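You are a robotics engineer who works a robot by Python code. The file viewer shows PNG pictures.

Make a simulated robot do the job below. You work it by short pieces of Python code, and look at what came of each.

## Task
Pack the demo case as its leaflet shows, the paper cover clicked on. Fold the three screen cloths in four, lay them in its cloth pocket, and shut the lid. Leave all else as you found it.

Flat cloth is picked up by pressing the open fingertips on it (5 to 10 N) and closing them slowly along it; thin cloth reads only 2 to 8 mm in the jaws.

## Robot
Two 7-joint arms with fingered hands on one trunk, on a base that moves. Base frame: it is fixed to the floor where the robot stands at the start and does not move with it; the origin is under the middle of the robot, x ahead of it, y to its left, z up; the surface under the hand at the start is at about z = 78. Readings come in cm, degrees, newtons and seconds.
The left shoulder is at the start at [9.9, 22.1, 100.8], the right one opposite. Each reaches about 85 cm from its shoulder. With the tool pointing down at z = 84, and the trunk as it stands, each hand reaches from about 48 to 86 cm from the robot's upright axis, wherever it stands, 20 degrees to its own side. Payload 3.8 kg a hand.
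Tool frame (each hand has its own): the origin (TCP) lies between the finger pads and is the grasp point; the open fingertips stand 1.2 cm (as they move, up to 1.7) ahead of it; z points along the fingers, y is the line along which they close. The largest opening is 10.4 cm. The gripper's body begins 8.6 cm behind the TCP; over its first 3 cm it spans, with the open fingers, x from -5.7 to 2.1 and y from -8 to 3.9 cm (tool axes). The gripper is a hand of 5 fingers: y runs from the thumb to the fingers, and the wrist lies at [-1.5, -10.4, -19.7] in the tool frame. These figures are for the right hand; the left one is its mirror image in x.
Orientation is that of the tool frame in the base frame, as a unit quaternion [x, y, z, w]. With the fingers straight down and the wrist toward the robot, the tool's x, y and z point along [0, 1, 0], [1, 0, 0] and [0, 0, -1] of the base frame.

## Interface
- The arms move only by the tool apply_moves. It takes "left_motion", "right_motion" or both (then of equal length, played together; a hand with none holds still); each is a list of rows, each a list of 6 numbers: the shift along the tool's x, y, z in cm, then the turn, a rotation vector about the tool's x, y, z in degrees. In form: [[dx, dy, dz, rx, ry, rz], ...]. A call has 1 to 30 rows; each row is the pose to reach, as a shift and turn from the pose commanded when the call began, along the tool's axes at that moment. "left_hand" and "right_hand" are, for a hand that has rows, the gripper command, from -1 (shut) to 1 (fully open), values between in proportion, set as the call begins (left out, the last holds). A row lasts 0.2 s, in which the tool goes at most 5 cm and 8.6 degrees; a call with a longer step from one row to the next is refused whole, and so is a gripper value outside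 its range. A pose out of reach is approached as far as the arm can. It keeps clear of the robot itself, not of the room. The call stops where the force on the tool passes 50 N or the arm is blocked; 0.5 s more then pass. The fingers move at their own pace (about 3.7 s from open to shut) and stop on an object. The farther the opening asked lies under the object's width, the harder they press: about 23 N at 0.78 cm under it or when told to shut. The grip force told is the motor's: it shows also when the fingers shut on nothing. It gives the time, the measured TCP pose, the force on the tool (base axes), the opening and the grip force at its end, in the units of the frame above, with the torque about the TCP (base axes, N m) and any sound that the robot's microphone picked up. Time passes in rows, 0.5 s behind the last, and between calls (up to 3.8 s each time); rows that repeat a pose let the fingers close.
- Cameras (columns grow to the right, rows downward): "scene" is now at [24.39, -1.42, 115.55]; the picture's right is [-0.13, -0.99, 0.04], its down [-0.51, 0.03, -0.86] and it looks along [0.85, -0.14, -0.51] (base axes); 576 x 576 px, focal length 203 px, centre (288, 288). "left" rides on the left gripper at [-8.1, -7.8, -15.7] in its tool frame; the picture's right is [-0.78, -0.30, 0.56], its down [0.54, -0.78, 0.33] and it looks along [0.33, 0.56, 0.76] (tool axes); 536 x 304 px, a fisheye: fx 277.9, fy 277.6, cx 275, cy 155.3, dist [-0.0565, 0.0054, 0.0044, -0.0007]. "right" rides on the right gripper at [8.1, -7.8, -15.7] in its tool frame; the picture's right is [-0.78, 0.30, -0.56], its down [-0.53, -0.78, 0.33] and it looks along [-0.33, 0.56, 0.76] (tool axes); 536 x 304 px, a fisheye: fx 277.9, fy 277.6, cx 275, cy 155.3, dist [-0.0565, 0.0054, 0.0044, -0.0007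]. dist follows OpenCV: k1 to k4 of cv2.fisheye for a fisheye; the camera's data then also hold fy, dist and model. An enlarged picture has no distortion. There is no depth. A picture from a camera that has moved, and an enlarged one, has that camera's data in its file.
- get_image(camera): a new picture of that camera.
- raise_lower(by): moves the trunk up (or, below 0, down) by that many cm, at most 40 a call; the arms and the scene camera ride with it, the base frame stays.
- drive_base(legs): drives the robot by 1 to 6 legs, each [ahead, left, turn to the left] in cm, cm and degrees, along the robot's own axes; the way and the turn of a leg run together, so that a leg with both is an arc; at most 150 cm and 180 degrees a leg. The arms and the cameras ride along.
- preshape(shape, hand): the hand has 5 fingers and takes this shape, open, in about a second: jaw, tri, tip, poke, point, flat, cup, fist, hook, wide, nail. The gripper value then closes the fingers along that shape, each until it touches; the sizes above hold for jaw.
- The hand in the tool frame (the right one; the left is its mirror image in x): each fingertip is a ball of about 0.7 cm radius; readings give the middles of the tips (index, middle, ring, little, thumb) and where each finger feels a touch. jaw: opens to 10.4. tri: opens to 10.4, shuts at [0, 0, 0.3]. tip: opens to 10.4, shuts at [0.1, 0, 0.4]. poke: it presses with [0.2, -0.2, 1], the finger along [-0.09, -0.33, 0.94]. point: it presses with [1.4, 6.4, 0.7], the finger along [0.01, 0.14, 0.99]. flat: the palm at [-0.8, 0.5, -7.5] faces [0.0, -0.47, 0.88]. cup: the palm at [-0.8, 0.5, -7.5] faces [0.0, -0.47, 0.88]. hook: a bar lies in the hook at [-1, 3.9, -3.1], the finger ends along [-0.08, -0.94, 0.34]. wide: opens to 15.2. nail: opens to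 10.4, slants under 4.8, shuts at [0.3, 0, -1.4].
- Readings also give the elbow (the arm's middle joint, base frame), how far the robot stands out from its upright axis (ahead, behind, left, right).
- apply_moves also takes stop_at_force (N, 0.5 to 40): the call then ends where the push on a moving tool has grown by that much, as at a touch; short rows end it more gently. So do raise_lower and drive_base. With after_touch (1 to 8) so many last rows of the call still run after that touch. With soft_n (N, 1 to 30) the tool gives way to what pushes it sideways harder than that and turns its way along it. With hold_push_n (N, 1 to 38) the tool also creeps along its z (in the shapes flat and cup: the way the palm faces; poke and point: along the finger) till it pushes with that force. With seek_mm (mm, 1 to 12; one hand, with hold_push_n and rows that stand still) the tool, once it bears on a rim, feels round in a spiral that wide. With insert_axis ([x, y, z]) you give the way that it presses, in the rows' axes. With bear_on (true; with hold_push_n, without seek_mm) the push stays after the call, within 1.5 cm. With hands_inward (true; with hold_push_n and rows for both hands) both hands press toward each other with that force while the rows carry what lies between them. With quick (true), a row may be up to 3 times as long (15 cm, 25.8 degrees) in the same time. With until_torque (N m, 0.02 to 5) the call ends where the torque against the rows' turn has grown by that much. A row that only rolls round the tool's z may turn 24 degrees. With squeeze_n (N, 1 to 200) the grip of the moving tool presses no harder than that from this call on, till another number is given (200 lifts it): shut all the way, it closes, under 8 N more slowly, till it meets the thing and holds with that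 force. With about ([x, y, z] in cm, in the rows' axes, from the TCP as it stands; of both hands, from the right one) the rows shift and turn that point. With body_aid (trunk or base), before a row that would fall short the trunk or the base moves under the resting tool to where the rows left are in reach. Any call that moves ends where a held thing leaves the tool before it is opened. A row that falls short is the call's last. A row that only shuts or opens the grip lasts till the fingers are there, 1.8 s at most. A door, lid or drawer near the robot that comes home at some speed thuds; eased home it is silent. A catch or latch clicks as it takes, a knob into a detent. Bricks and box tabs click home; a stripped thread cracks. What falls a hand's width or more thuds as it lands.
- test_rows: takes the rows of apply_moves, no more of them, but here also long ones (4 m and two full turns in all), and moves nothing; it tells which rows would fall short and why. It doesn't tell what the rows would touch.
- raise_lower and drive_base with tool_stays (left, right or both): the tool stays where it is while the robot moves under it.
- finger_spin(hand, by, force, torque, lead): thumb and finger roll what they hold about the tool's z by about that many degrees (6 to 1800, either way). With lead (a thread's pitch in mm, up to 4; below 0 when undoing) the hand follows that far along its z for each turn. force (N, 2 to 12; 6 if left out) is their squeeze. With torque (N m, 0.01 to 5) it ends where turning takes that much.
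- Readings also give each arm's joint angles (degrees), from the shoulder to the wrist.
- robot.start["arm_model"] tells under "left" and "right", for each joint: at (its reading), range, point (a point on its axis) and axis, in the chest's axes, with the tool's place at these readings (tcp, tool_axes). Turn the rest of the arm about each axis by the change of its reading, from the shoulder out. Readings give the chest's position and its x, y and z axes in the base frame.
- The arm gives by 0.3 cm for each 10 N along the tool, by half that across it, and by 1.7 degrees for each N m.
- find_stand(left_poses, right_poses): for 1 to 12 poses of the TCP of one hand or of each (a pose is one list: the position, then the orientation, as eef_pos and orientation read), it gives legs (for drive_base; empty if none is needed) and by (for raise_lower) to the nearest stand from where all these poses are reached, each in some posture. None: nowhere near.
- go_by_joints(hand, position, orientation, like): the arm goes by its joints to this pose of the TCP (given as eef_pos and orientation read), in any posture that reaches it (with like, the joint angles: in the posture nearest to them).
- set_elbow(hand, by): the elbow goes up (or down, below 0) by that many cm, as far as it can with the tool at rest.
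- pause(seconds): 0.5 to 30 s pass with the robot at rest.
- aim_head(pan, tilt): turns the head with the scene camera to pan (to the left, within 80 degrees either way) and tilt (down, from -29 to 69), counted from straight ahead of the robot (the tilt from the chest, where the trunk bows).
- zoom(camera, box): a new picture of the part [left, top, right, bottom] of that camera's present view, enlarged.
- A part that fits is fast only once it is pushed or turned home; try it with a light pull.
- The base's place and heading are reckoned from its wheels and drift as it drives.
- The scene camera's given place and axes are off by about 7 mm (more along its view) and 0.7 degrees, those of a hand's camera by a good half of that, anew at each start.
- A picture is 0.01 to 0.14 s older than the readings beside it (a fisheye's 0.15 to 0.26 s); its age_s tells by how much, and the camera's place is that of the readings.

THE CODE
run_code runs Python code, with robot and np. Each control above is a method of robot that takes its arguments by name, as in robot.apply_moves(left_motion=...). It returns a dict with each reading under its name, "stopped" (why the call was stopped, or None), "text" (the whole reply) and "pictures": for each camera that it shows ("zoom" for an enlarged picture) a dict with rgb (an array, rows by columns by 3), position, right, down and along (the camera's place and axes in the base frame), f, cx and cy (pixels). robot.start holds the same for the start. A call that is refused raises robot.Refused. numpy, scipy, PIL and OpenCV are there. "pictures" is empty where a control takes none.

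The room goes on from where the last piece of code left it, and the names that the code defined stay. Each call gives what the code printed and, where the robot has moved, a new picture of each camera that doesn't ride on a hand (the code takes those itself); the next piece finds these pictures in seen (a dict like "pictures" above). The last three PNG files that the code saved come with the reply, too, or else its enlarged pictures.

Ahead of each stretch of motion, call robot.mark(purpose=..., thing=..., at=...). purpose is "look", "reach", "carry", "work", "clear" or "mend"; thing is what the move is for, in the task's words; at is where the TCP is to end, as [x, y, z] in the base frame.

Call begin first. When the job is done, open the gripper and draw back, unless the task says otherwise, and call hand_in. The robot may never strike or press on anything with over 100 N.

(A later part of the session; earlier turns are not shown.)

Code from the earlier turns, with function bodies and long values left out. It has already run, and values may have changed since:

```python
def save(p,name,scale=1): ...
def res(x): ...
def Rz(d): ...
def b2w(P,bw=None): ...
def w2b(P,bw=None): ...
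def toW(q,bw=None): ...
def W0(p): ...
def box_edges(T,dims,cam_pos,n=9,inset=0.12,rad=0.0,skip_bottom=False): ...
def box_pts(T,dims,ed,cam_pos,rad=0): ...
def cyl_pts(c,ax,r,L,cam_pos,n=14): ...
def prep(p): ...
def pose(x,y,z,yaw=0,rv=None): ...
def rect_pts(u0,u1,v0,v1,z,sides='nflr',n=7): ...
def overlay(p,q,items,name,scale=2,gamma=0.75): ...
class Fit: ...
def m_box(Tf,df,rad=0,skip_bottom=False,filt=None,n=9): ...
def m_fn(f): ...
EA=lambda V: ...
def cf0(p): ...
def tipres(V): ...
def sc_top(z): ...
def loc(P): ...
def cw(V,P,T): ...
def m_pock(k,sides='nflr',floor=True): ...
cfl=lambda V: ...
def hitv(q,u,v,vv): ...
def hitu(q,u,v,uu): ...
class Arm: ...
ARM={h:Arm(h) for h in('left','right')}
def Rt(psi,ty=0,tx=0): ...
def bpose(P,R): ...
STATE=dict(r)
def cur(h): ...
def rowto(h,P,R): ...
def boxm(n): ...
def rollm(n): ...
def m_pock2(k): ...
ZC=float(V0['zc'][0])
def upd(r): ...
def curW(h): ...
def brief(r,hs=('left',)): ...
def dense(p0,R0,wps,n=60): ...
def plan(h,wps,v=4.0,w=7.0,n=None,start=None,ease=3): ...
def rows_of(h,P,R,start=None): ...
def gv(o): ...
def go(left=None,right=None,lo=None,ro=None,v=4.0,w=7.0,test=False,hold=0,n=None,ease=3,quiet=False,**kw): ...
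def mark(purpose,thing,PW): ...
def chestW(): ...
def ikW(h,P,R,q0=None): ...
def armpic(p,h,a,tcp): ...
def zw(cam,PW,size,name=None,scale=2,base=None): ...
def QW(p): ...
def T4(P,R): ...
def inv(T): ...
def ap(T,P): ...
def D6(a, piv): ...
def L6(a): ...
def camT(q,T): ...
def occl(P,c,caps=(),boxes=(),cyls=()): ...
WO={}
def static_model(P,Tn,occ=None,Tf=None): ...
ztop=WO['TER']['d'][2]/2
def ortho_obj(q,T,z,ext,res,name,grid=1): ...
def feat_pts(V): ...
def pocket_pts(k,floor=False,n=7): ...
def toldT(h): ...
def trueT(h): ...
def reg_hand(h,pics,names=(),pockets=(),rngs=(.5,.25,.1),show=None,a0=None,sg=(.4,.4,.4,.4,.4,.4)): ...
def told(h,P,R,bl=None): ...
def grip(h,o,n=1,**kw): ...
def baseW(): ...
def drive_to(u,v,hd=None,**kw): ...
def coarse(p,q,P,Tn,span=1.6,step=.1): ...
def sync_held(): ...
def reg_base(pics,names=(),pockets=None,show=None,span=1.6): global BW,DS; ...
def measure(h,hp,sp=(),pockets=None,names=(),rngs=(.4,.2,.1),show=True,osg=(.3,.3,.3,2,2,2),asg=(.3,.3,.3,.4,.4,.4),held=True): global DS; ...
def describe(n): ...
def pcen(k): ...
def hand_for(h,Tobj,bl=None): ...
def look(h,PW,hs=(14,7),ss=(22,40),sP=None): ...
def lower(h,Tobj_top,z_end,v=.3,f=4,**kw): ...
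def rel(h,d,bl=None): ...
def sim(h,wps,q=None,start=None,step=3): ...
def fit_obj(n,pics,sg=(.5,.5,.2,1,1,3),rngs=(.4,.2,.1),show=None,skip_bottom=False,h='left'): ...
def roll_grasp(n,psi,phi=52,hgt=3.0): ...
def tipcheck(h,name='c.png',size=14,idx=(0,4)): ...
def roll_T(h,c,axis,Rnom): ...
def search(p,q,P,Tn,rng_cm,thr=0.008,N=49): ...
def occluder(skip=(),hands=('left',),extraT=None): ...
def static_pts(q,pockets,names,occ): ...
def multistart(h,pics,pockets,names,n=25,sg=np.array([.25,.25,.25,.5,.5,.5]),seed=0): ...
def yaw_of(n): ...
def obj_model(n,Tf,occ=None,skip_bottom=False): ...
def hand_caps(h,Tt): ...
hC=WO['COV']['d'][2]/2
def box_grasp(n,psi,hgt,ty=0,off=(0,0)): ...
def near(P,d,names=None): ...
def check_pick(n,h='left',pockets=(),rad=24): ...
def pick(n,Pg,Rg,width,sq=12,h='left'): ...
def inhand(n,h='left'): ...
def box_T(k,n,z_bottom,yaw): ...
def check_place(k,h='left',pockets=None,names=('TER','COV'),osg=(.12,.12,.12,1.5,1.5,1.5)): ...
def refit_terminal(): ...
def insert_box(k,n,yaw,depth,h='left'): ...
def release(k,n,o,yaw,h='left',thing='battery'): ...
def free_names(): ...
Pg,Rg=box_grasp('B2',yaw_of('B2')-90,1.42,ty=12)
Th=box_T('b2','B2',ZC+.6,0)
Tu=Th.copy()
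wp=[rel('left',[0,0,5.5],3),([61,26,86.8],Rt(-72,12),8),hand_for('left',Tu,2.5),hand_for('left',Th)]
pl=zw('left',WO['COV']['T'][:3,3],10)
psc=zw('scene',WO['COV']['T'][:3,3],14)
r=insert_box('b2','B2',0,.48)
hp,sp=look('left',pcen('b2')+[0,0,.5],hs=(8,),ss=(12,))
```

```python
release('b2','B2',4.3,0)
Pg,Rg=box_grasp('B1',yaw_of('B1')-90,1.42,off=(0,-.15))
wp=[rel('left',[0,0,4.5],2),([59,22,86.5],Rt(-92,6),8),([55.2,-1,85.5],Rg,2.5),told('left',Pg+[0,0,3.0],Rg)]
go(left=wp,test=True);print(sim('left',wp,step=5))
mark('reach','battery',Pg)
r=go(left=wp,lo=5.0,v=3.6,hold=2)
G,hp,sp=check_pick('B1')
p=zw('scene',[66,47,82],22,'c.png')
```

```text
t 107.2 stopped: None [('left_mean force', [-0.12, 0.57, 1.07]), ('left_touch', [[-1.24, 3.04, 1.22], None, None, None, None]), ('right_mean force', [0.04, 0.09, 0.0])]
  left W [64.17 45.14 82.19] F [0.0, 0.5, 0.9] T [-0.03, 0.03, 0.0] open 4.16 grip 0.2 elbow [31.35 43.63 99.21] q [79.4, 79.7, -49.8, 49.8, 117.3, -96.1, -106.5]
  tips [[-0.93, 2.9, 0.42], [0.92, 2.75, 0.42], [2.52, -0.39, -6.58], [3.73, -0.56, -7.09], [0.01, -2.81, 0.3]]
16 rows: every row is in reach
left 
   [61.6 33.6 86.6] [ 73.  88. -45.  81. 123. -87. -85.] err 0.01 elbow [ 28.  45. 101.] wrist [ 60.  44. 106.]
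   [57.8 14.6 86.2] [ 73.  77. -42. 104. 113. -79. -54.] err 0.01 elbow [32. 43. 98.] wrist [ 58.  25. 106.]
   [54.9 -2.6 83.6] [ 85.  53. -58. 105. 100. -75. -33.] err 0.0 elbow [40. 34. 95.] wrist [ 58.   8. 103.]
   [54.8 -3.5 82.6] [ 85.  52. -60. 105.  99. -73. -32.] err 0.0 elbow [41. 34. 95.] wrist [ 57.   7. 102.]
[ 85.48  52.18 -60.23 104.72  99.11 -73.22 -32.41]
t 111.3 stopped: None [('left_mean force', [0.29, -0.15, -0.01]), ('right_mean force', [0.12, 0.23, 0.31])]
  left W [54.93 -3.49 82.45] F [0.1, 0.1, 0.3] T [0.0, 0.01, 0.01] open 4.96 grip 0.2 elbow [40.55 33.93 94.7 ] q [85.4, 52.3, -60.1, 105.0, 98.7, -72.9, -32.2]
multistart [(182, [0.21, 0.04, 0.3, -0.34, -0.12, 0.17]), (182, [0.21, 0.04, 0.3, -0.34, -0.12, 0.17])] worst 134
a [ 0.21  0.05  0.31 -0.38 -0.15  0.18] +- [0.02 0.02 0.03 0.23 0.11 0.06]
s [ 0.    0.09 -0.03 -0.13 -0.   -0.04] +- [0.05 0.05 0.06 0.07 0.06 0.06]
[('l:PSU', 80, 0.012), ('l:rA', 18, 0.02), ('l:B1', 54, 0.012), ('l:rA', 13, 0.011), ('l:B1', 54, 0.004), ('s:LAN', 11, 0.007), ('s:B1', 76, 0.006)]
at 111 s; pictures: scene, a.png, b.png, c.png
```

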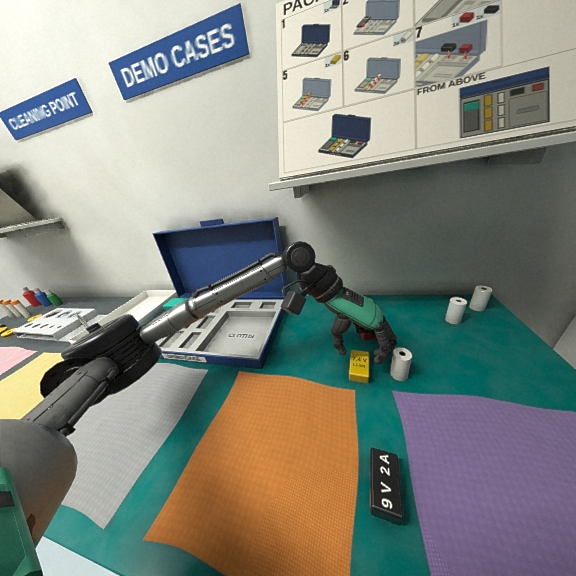

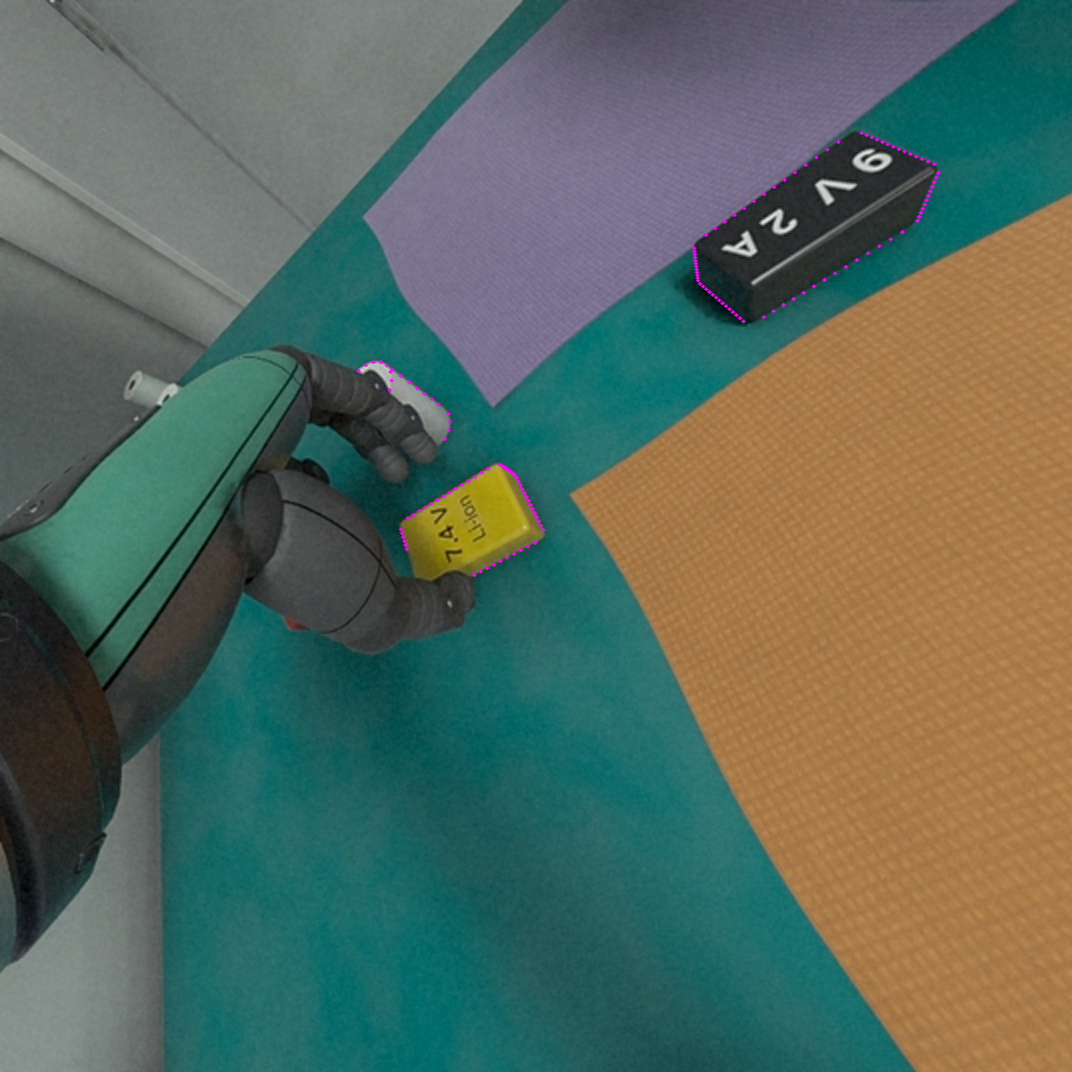

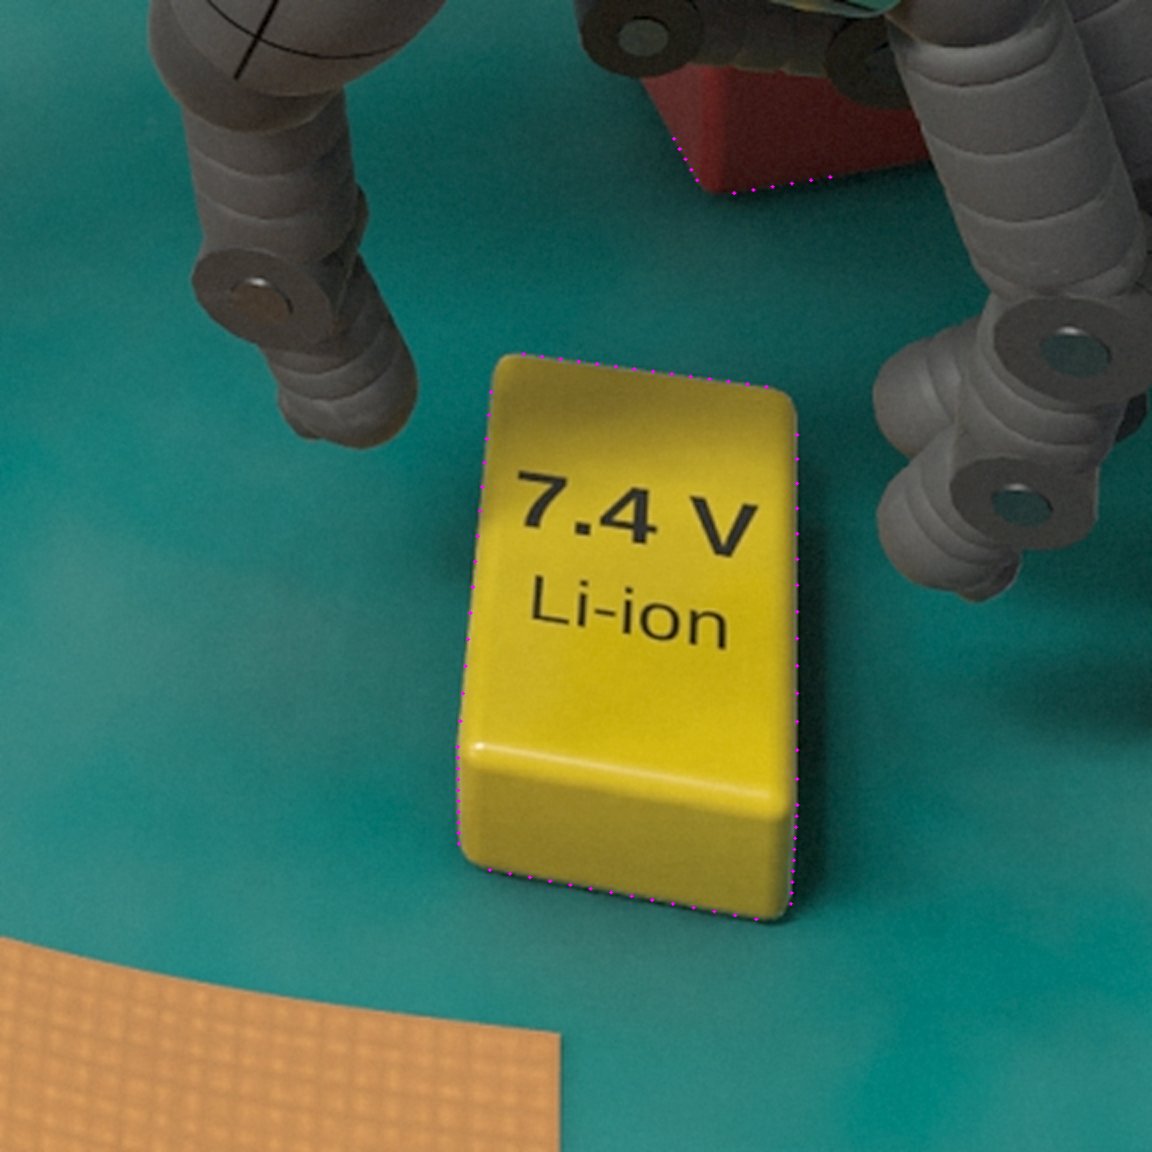

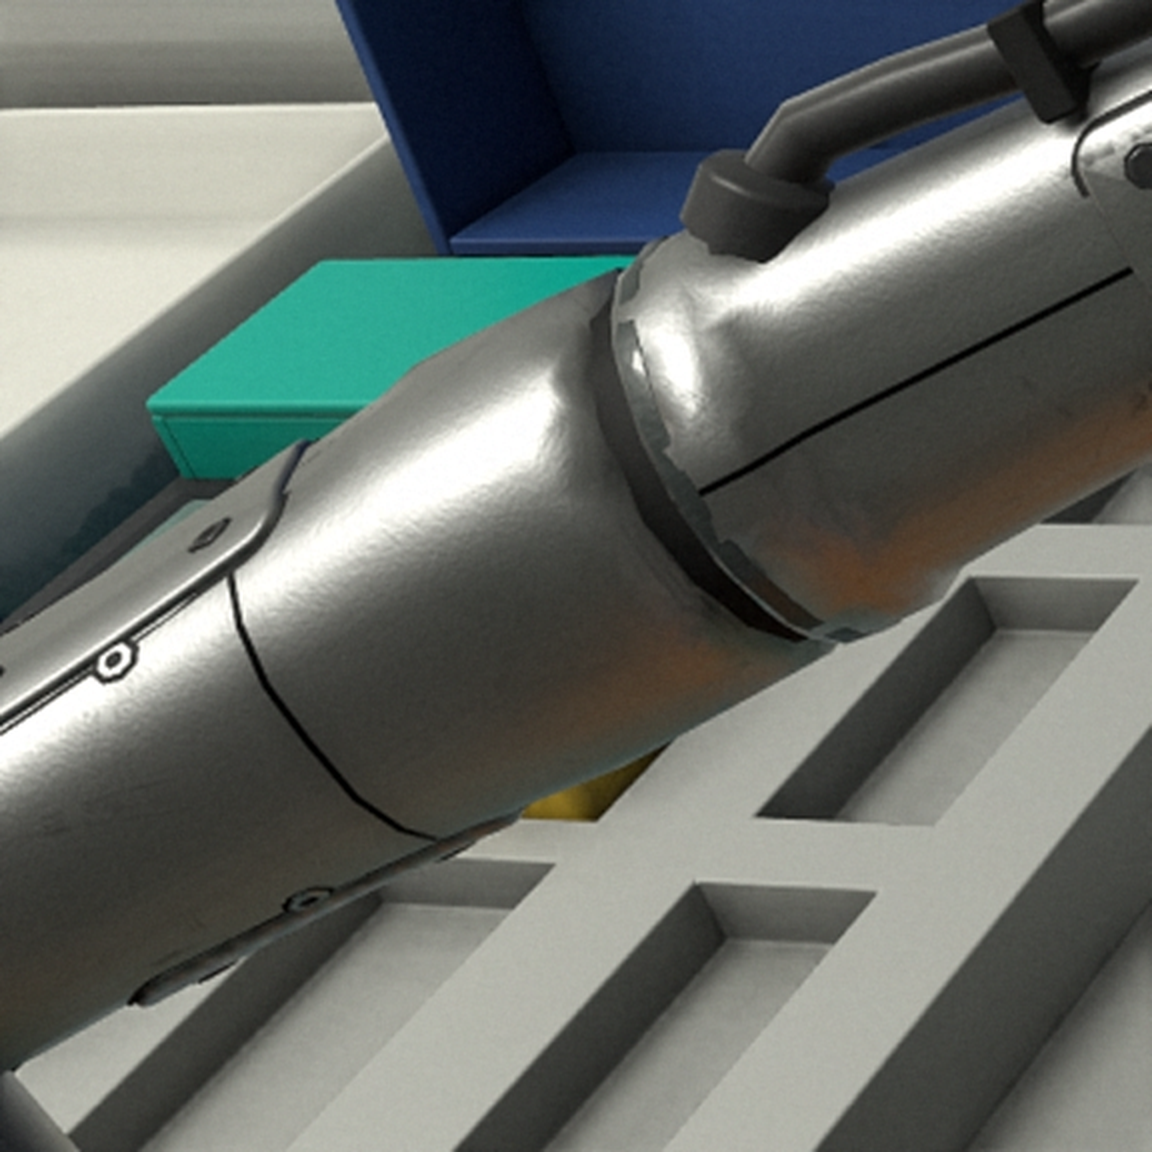

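```python
Pg,Rg=box_grasp('B1',yaw_of('B1')-90,1.45,off=(0,-.15))
pick('B1',Pg,Rg,3.6);inhand('B1')
Th=box_T('b1','B1',ZC+.6,0);Tu=Th.copy();Tu[:3,3]+=[0,-3,3]
wp=[rel('left',[0,.8,6],3),hand_for('left',Tu,2.5),hand_for('left',Th)]
go(left=wp,test=True)
mark('carry','battery',wp[-1][0])
r=go(left=wp,v=3.6,hold=2)
G=check_place('b1')
```

```text
t 113.1 stopped: None []
  left W [54.73 -3.37 79.63] F [0.6, 0.0, 0.3] T [0.02, 0.05, -0.02] open 4.96 grip 0.0 elbow [40.05 34.36 93.59] q [82.1, 53.0, -61.0, 105.6, 96.9, -70.1, -33.8]
t 114.3 stopped: None [('left_mean force', [0.15, -0.07, 0.22]), ('left_touch', [[-0.87, 1.76, 0.36], [0.78, 1.8, 0.36], None, None, [-0.06, -1.79, 0.28]]), ('right_mean force', [0.13, 0.16, 0.29])]
  left W [54.76 -3.39 79.57] F [0.0, -0.1, 0.1] T [0.01, 0.0, 0.0] open 3.4 grip 11.9 elbow [40.02 34.28 93.59] q [82.1, 52.9, -61.0, 105.5, 96.9, -70.1, -33.8]
  tips [[-0.92, 2.37, 0.32], [0.87, 2.26, 0.33], [2.51, -0.7, -6.0], [3.6, -0.79, -6.6], [0.02, -2.2, 0.23]]
a [ 0.21  0.05  0.31 -0.38 -0.15  0.18] +- [0.05 0.05 0.05 0.05 0.05 0.05]
s [ 0.01  0.08 -0.03 -0.14 -0.   -0.05] +- [0.06 0.06 0.07 0.07 0.07 0.07]
o [-0.   -0.03  0.01  0.23  0.16  0.16] +- [0.01 0.02 0.04 0.46 0.36 0.23]
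[('l:B1', 38, 0.003), ('s:B1', 63, 0.004)]
in hand [-0.04  0.16  0.72]
B1 at [54.92 -3.49 79.16] yaw -5.10 pitch -0.16 roll 0.23
16 rows: every row is in reach
left 
t 118.5 stopped: None [('left_mean force', [0.28, 0.03, -0.97]), ('left_touch', [[-0.85, 1.85, 0.45], [0.87, 1.76, 0.41], None, None, [0.07, -1.81, 0.3]]), ('right_mean force', [0.09, 0.1, 0.06])]
  left W [56.82 45.29 83.23] F [0.2, -0.1, -0.6] T [0.02, 0.02, -0.01] open 3.2 grip 12.0 elbow [ 27.1   45.78 101.3 ] q [70.6, 90.9, -49.0, 62.7, 125.2, -100.2, -98.0]
multistart [(155, [0.17, 0.1, 0.16, -0.55, -0.5, 0.33]), (154, [0.17, 0.1, 0.16, -0.54, -0.51, 0.34])] worst 46
a [ 0.17  0.1   0.15 -0.45 -0.62  0.37] +- [0.01 0.01 0.02 0.07 0.11 0.04]
s [ 0.04  0.11  0.01 -0.08  0.01 -0.01] +- [0.03 0.04 0.05 0.03 0.03 0.03]
o [ 0.07  0.12 -0.03  0.11  0.43 -0.59] +- [0.01 0.01 0.02 0.42 0.29 0.28]
[('l:b1', 11, 0.019), ('l:r1', 14, 0.035), ('l:L', 7, 0.038), ('l:C', 30, 0.057), ('l:TER', 90, 0.015), ('l:COV', 22, 0.067), ('l:B1', 38, 0.011), ('l:b1', 11, 0.01), ('l:r1', 14, 0.009), ('l:C', 4, 0.011), ('l:TER', 38, 0.012), ('l:B1', 38, 0.006), ('s:b1', 15, 0.018), ('s:r1', 14, 0.013), ('s:TER', 6, 0.005), ('s:B2', 5, 0.015), ('s:B1', 50, 0.015), ('s:b1', 15, 0.016), ('s:r1', 28, 0.009), ('s:r2', 28, 0.004), ('s:r3', 18, 0.008), ('s:C', 16, 0.015), ('s:TER', 45, 0.013), ('s:COV', 16, 0.026), ('s:B3', 37, 0.037), ('s:B2', 30, 0.032), ('s:B1', 53, 0.019)]
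in hand [0.04 0.05 0.75]
B1 at [57.03 45.35 82.63] yaw -0.19 pitch -0.37 roll 0.29
pocket [57.01 45.17 80.99]
at 119 s; pictures: scene, a.png, b.png
```

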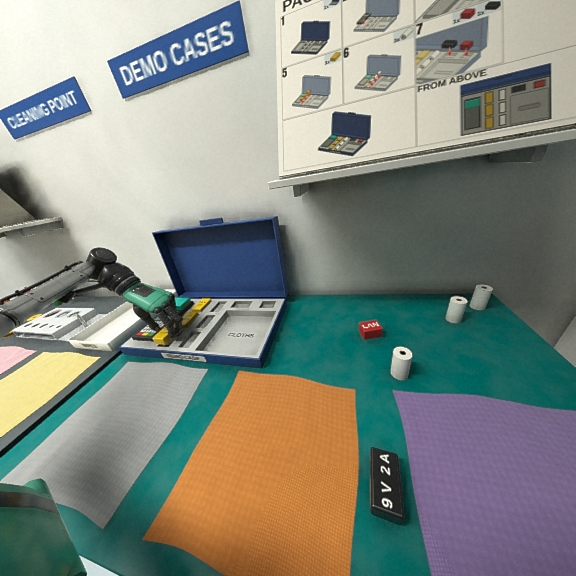

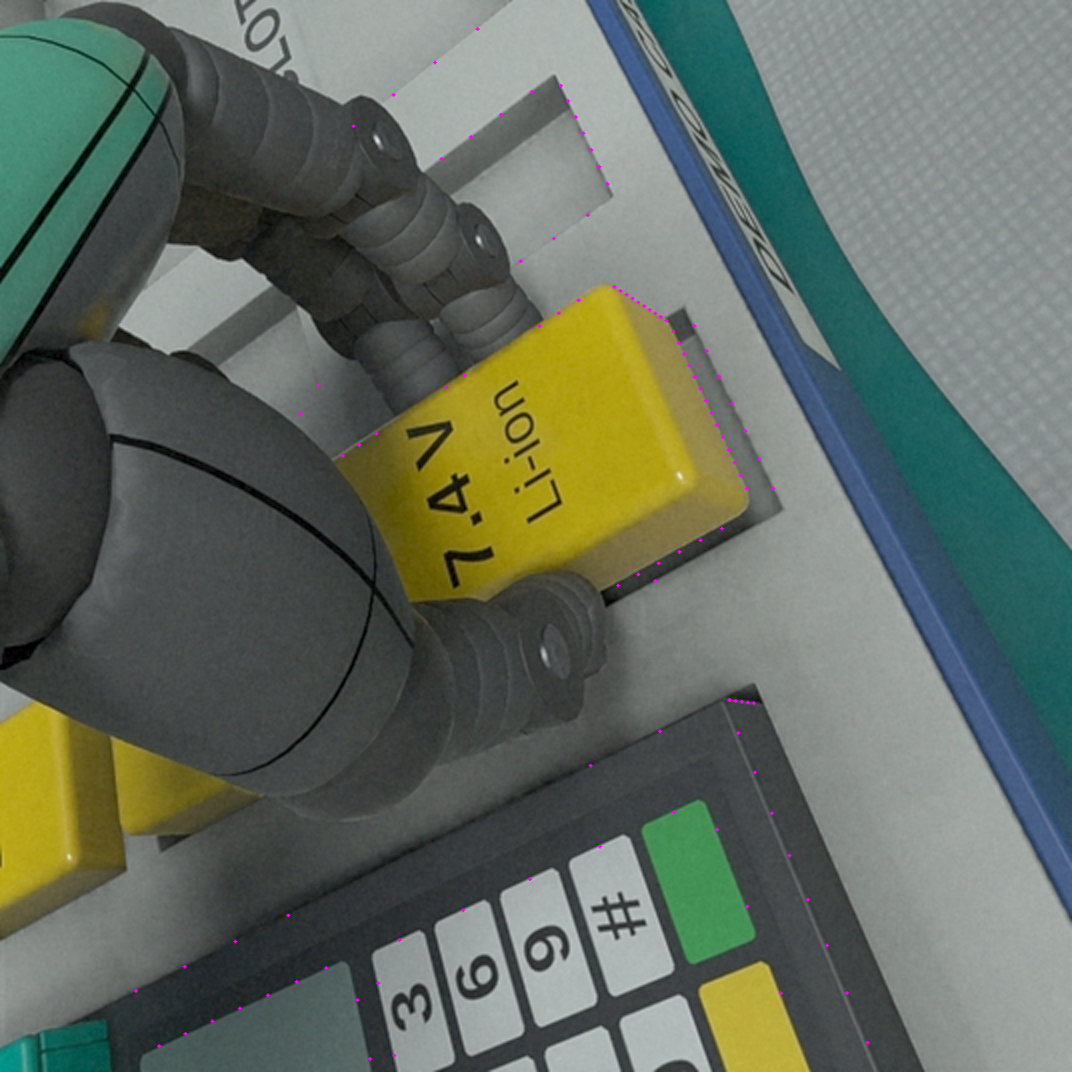

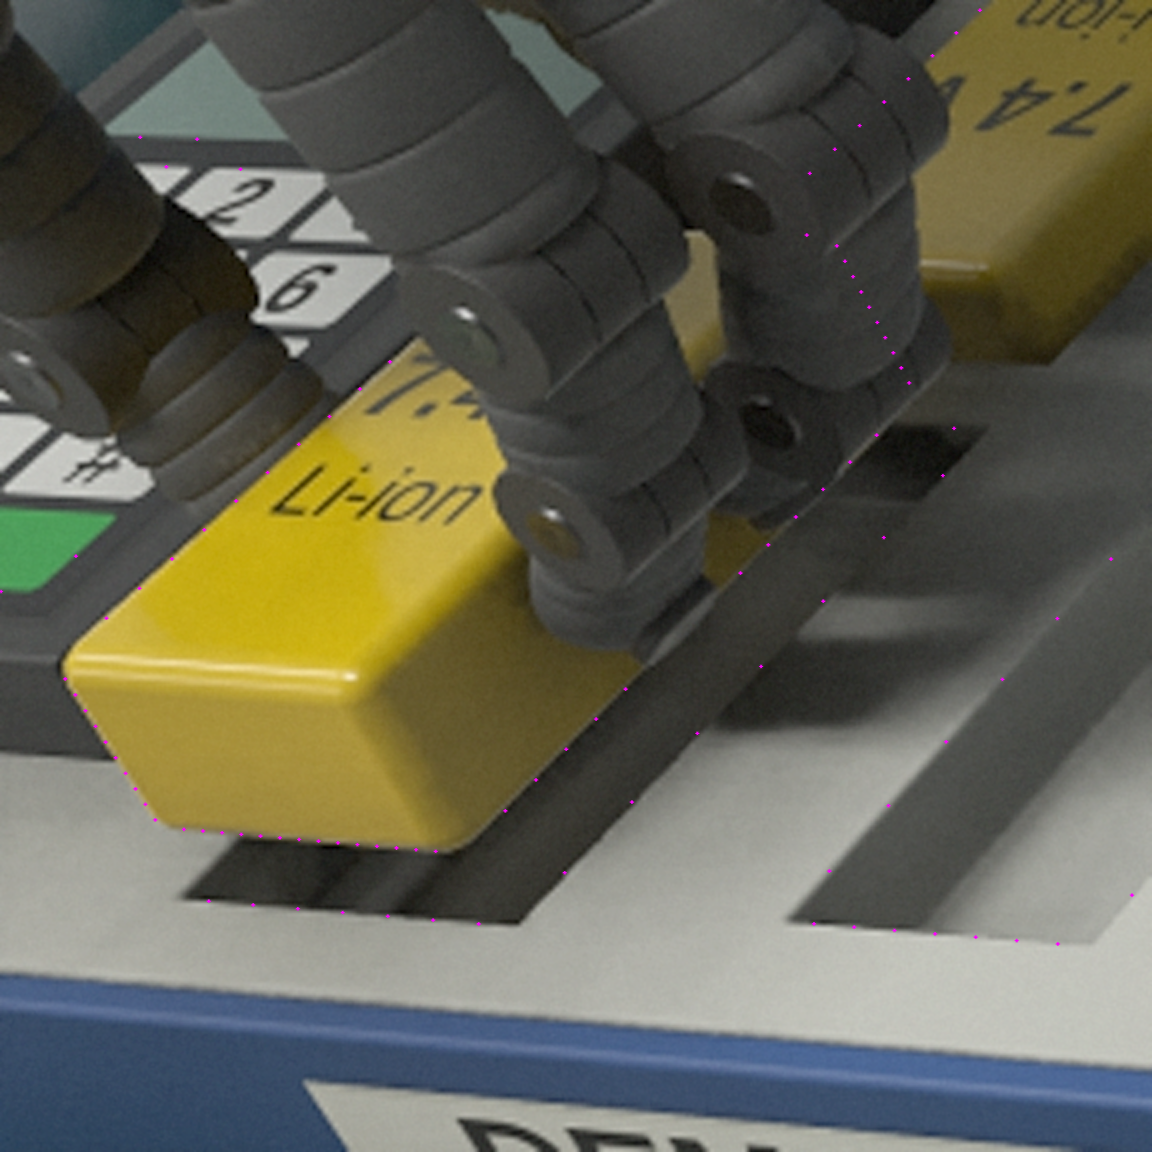

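```python
r=insert_box('b1','B1',0,.5);sync_held();describe('B1')
hp,sp=look('left',pcen('b1')+[0,0,.5],hs=(8,),ss=(12,));save(sp[0],'b.png',2)
assert not r['stopped'] and r['left_force'][2]<1.5
release('b1','B1',4.3,0)
r=go(left=[rel('left',[0,0,4.5],2.5),([56,27,87.5],Rt(-62,-12))],v=3.6)
r=upd(robot.preshape(shape='tip',hand='left'))
p=zw('scene',[64,47,82],28,'c.png')
P,R=roll_grasp('rA',-8);pre=P-4.5*R[:,2]+[0,0,.8]
wp=[told('left',pre,R)];go(left=wp+[told('left',P,R)],test=True);q=sim('left',wp+[told('left',P,R)],step=4)
```

```text
t 120.1 stopped: None [('left_touch', [[-0.79, 1.76, 0.38], [0.85, 1.74, 0.34], None, None, [0.06, -1.8, 0.32]])]
  left W [56.81 45.14 82.22] F [0.0, 0.0, -0.9] T [0.01, 0.01, 0.01] open 3.2 grip 11.6 elbow [ 26.81  45.86 101.4 ] q [69.2, 91.7, -50.3, 63.5, 127.2, -97.9, -99.4]
B1 at [57.02 45.19 81.62] yaw -0.31 pitch 0.28 roll -0.03
t 121.6 stopped: None [('left_mean force', [0.06, -0.04, -0.21]), ('right_mean force', [0.09, 0.13, 0.06])]
  left W [56.83 45.13 82.2 ] F [0.1, 0.0, 0.2] T [0.01, 0.01, 0.01] open 4.22 grip 0.0 elbow [ 26.81  45.86 101.4 ] q [69.2, 91.6, -50.3, 63.5, 127.2, -97.8, -99.4]
  tips [[-0.9, 2.86, 0.44], [0.87, 2.76, 0.39], [2.43, -0.62, -5.82], [3.66, -0.66, -6.4], [0.02, -2.87, 0.32]]
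t 123.9 stopped: None []
  left W [55.95 26.99 87.54] F [0.1, 0.1, 0.0] T [-0.01, 0.02, 0.0] open 4.24 grip 0.0 elbow [ 24.21  46.58 103.28] q [76.3, 97.6, -52.3, 99.2, 128.2, -75.5, -42.0]
13 rows: every row is in reach
left 
   [55.7 16.6 86.7] [ 83.  95. -62. 111. 127. -58. -16.] err 0.01 elbow [ 25.  46. 102.] wrist [ 54.  31. 103.]
   [55.3  2.8 85.5] [ 73.  86. -57. 125.  99. -35.  37.] err 0.01 elbow [ 29.  45. 100.] wrist [51. 20. 99.]
   [54.6 -9.6 82.1] [ 58.  60. -50. 127.  45. -42.  92.] err 0.01 elbow [35. 38. 90.] wrist [47.  8. 93.]
   [ 54.5 -10.5  81.2] [ 50.  54. -43. 126.  43. -46.  88.] err 0.01 elbow [34. 37. 86.] wrist [47.  7. 92.]
at 125 s; pictures: scene, b.png, c.png
```

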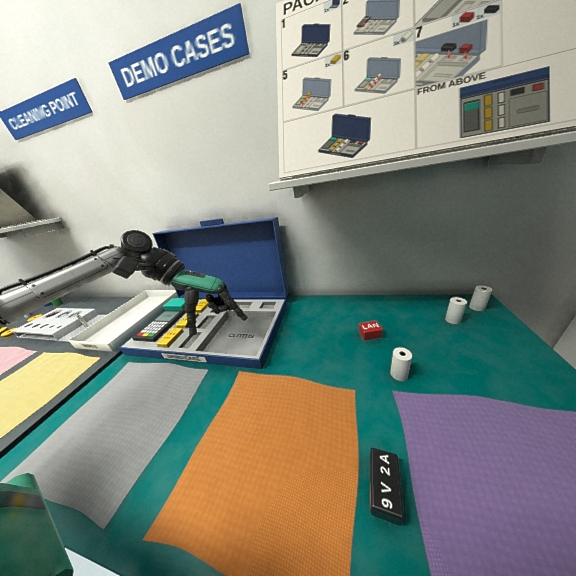

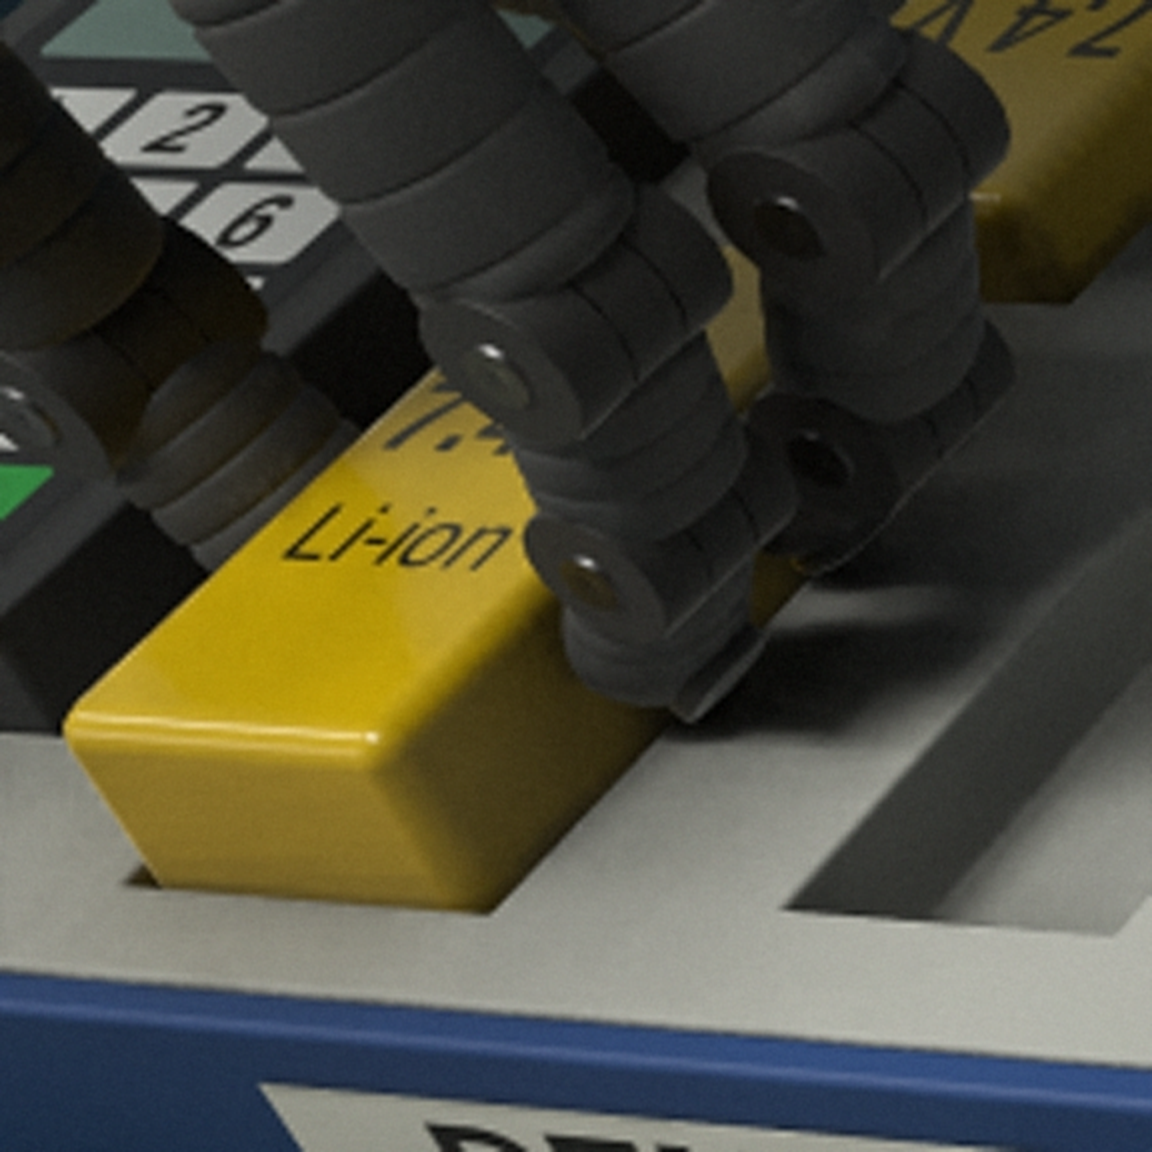

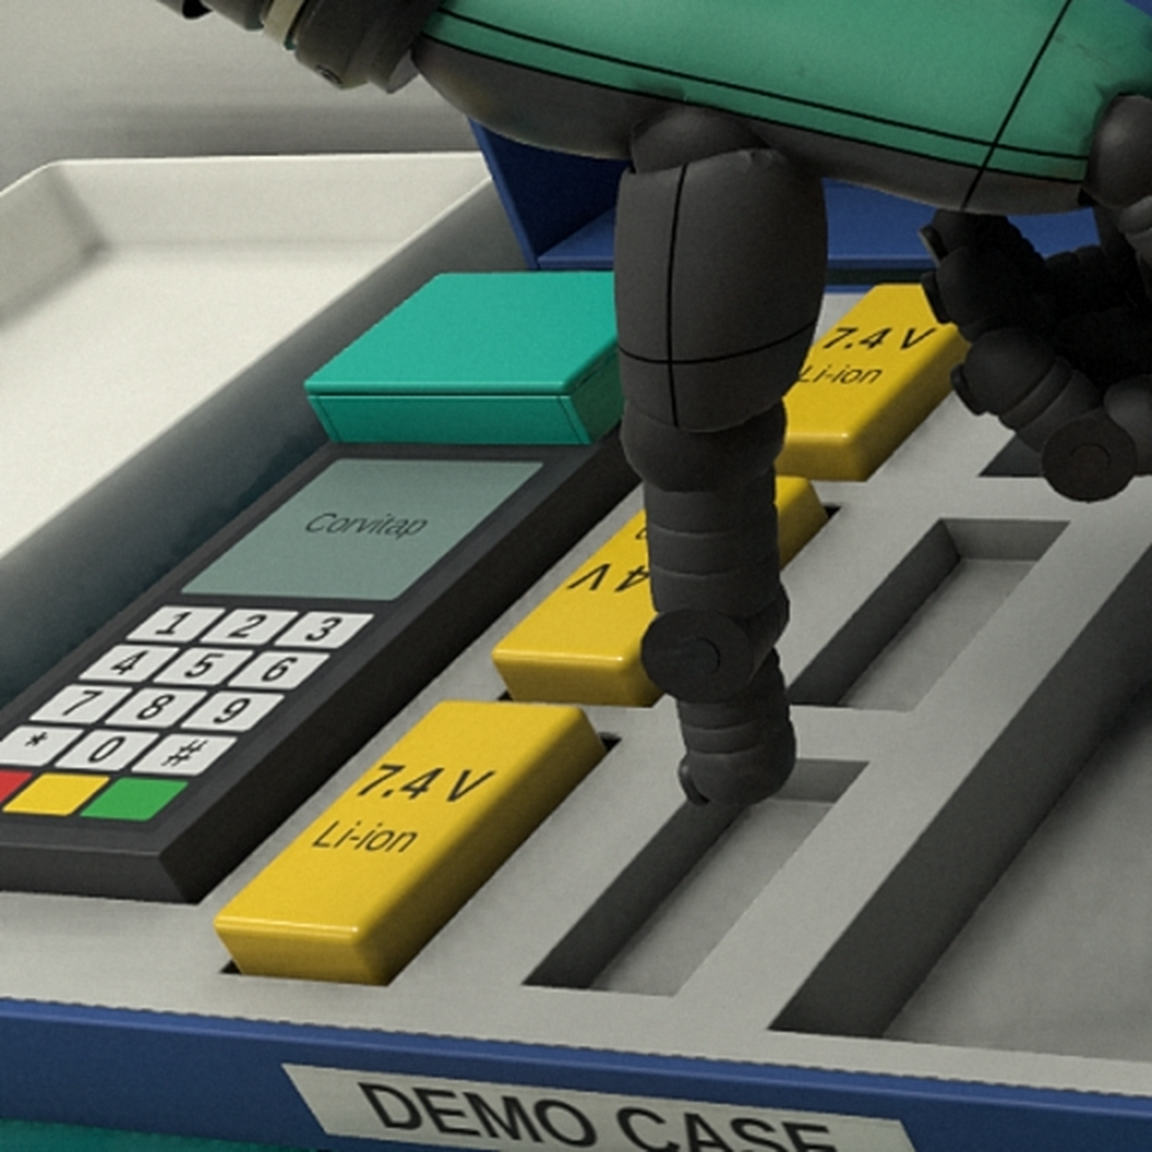

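```python
def simq(h,wps,q=None,start=None):
    P,R=plan(h,wps,start=start,v=2,w=4);zs=[];em=0
    for p,r_ in zip(P,R):
        c,Rc=chestW();q,e,Pj=ARM[h].ik(Rc.T@(p-c),Rc.T@r_,STATE[h+'_joint angles'] if q is None else q,it=16,null=.15);Pj=Pj@Rc.T+c;zs.append(Pj[3][2]);em=max(em,e)
    return q,min(zs),Pj,em
for n in('rA','rB','rC'):
  for psi in(-40,-30,-20,-8,5,20,30):
    P,R=roll_grasp(n,psi);pre=P-4.5*R[:,2]+[0,0,.8]
    q,z,Pj,e=simq('left',[(pre,R,1),(P,R)]);print(n,psi,q.round(0),'elbow',Pj[3].round(0),'wrist',Pj[5].round(0),round(e,2))
```

```text
rA -40 [ 64.  51. -50. 104. 101. -47.  24.] elbow [37. 35. 89.] wrist [57.  9. 92.] 0.01
rA -30 [ 68.  58. -58. 112.  89. -36.  42.] elbow [37. 37. 91.] wrist [54.  9. 92.] 0.01
rA -20 [ 70.  62. -62. 119.  67. -32.  70.] elbow [36. 38. 92.] wrist [51.  9. 92.] 0.01
rA -8 [ 65.  61. -60. 127.  40. -39.  99.] elbow [36. 38. 91.] wrist [47.  7. 92.] 0.01
rA 5 [ 60.  57. -57. 132.  21. -55. 117.] elbow [36. 37. 89.] wrist [43.  5. 92.] 0.01
rA 20 [ 56.  47. -57. 135.   7. -75. 127.] elbow [36. 33. 85.] wrist [39.  1. 92.] 0.81
rA 30 [ 54.  39. -57. 134.  -3. -89. 130.] elbow [36. 30. 82.] wrist [37. -1. 92.] 3.81
rB -40 [ 98.  -6. -39.   4.  97. -61. -17.] elbow [43.  6. 98.] wrist [73. -6. 92.] 1.57
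rB -30 [ 86.   7. -47.  40.  90. -51.  11.] elbow [44. 12. 92.] wrist [71. -6. 92.] 0.01
rB -20 [ 82.  15. -55.  56.  79. -41.  35.] elbow [44. 16. 90.] wrist [68. -6. 92.] 0.01
rB -8 [ 81.  19. -60.  69.  56. -37.  68.] elbow [43. 18. 89.] wrist [64. -8. 92.] 0.01
rB 5 [ 77.  17. -58.  76.  29. -46.  94.] elbow [43. 18. 87.] wrist [ 60. -10.  92.] 0.01
rB 20 [ 73.  11. -55.  79.   8. -59. 111.] elbow [41. 15. 86.] wrist [ 56. -14.  92.] 0.01
rB 30 [ 71.   6. -54.  77.  -2. -68. 119.] elbow [40. 12. 85.] wrist [ 54. -17.  92.] 0.01
rC -40 [ 92.  -7. -45.  18.  93. -50.  -5.] elbow [42.  5. 95.] wrist [ 70. -12.  91.] 8.25
rC -30 [ 97. -13. -43.   4.  95. -44.  -7.] elbow [41.  3. 98.] wrist [ 70. -12.  91.] 5.86
rC -20 [ 97. -13. -48.   5.  94. -37.   4.] elbow [41.  2. 97.] wrist [ 69. -13.  91.] 3.44
rC -8 [ 96. -12. -52.  11.  80. -30.  27.] elbow [41.  3. 97.] wrist [ 69. -15.  92.] 0.31
rC 5 [ 90.  -3. -61.  36.  40. -32.  82.] elbow [42.  7. 93.] wrist [ 65. -17.  92.] 0.01
rC 20 [ 86.  -7. -58.  41.  12. -44. 110.] elbow [41.  5. 92.] wrist [ 61. -21.  92.] 0.01
rC 30 [ 87. -12. -57.  37.   1. -51. 122.] elbow [40.  3. 92.] wrist [ 59. -24.  92.] 0.01
at 125 s; pictures: none, as the robot has not moved
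```

```python
P,R=roll_grasp('rA',-28,phi=49);pre=P-4.5*R[:,2]+[0,0,.8]
mark('reach','paper roll',P)
r=upd(robot.set_elbow(hand='left',by=7));brief(r)
q,z,Pj,e=simq('left',[(pre,R,1),(P,R)]);print(q.round(0),z)
wp=[([56.5,5,87],Rt(-38,-38),5),told('left',pre,R)];go(left=wp+[told('left',P,R)],test=True)
r=go(left=wp,lo=5.4,v=3.4,hold=2)
G,hp,sp=check_pick('rA')
```

```text
t 126.6 stopped: None []
  left W [55.97 26.97 87.5 ] F [0.2, -0.1, 0.2] T [0.01, 0.02, 0.0] open 9.84 grip 0.0 elbow [ 23.9   45.24 110.1 ] q [37.2, 110.1, -25.1, 99.4, 144.6, -66.2, -51.9]
[ 55.  51. -41. 115.  76. -47.  47.] 86.29614718165345
12 rows: every row is in reach
left 
t 129.7 stopped: None [('left_mean force', [-0.2, -0.22, 0.19]), ('right_mean force', [0.07, -0.02, 0.04])]
  left W [56.19 -7.57 84.98] F [-0.2, 0.0, 0.3] T [0.03, -0.01, 0.04] open 5.36 grip 0.1 elbow [ 37.85  37.21 108.29] q [-39.2, 121.1, 44.9, 113.6, 140.3, -15.1, 16.7]
multistart [(103, [0.41, 0.37, 0.31, -0.13, -0.32, 0.51]), (103, [0.41, 0.37, 0.31, -0.13, -0.32, 0.51])] worst 41
a [ 0.41  0.37  0.32 -0.08 -0.35  0.55] +- [0.01 0.01 0.02 0.13 0.09 0.05]
s [ 0.01  0.08 -0.   -0.08  0.01 -0.06] +- [0.05 0.05 0.06 0.07 0.05 0.06]
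[('l:PSU', 38, 0.012), ('l:rB', 39, 0.021), ('l:rA', 35, 0.018), ('l:rA', 35, 0.012), ('s:LAN', 23, 0.007), ('s:rA', 39, 0.006)]
at 130 s; pictures: scene, a.png, b.png
```

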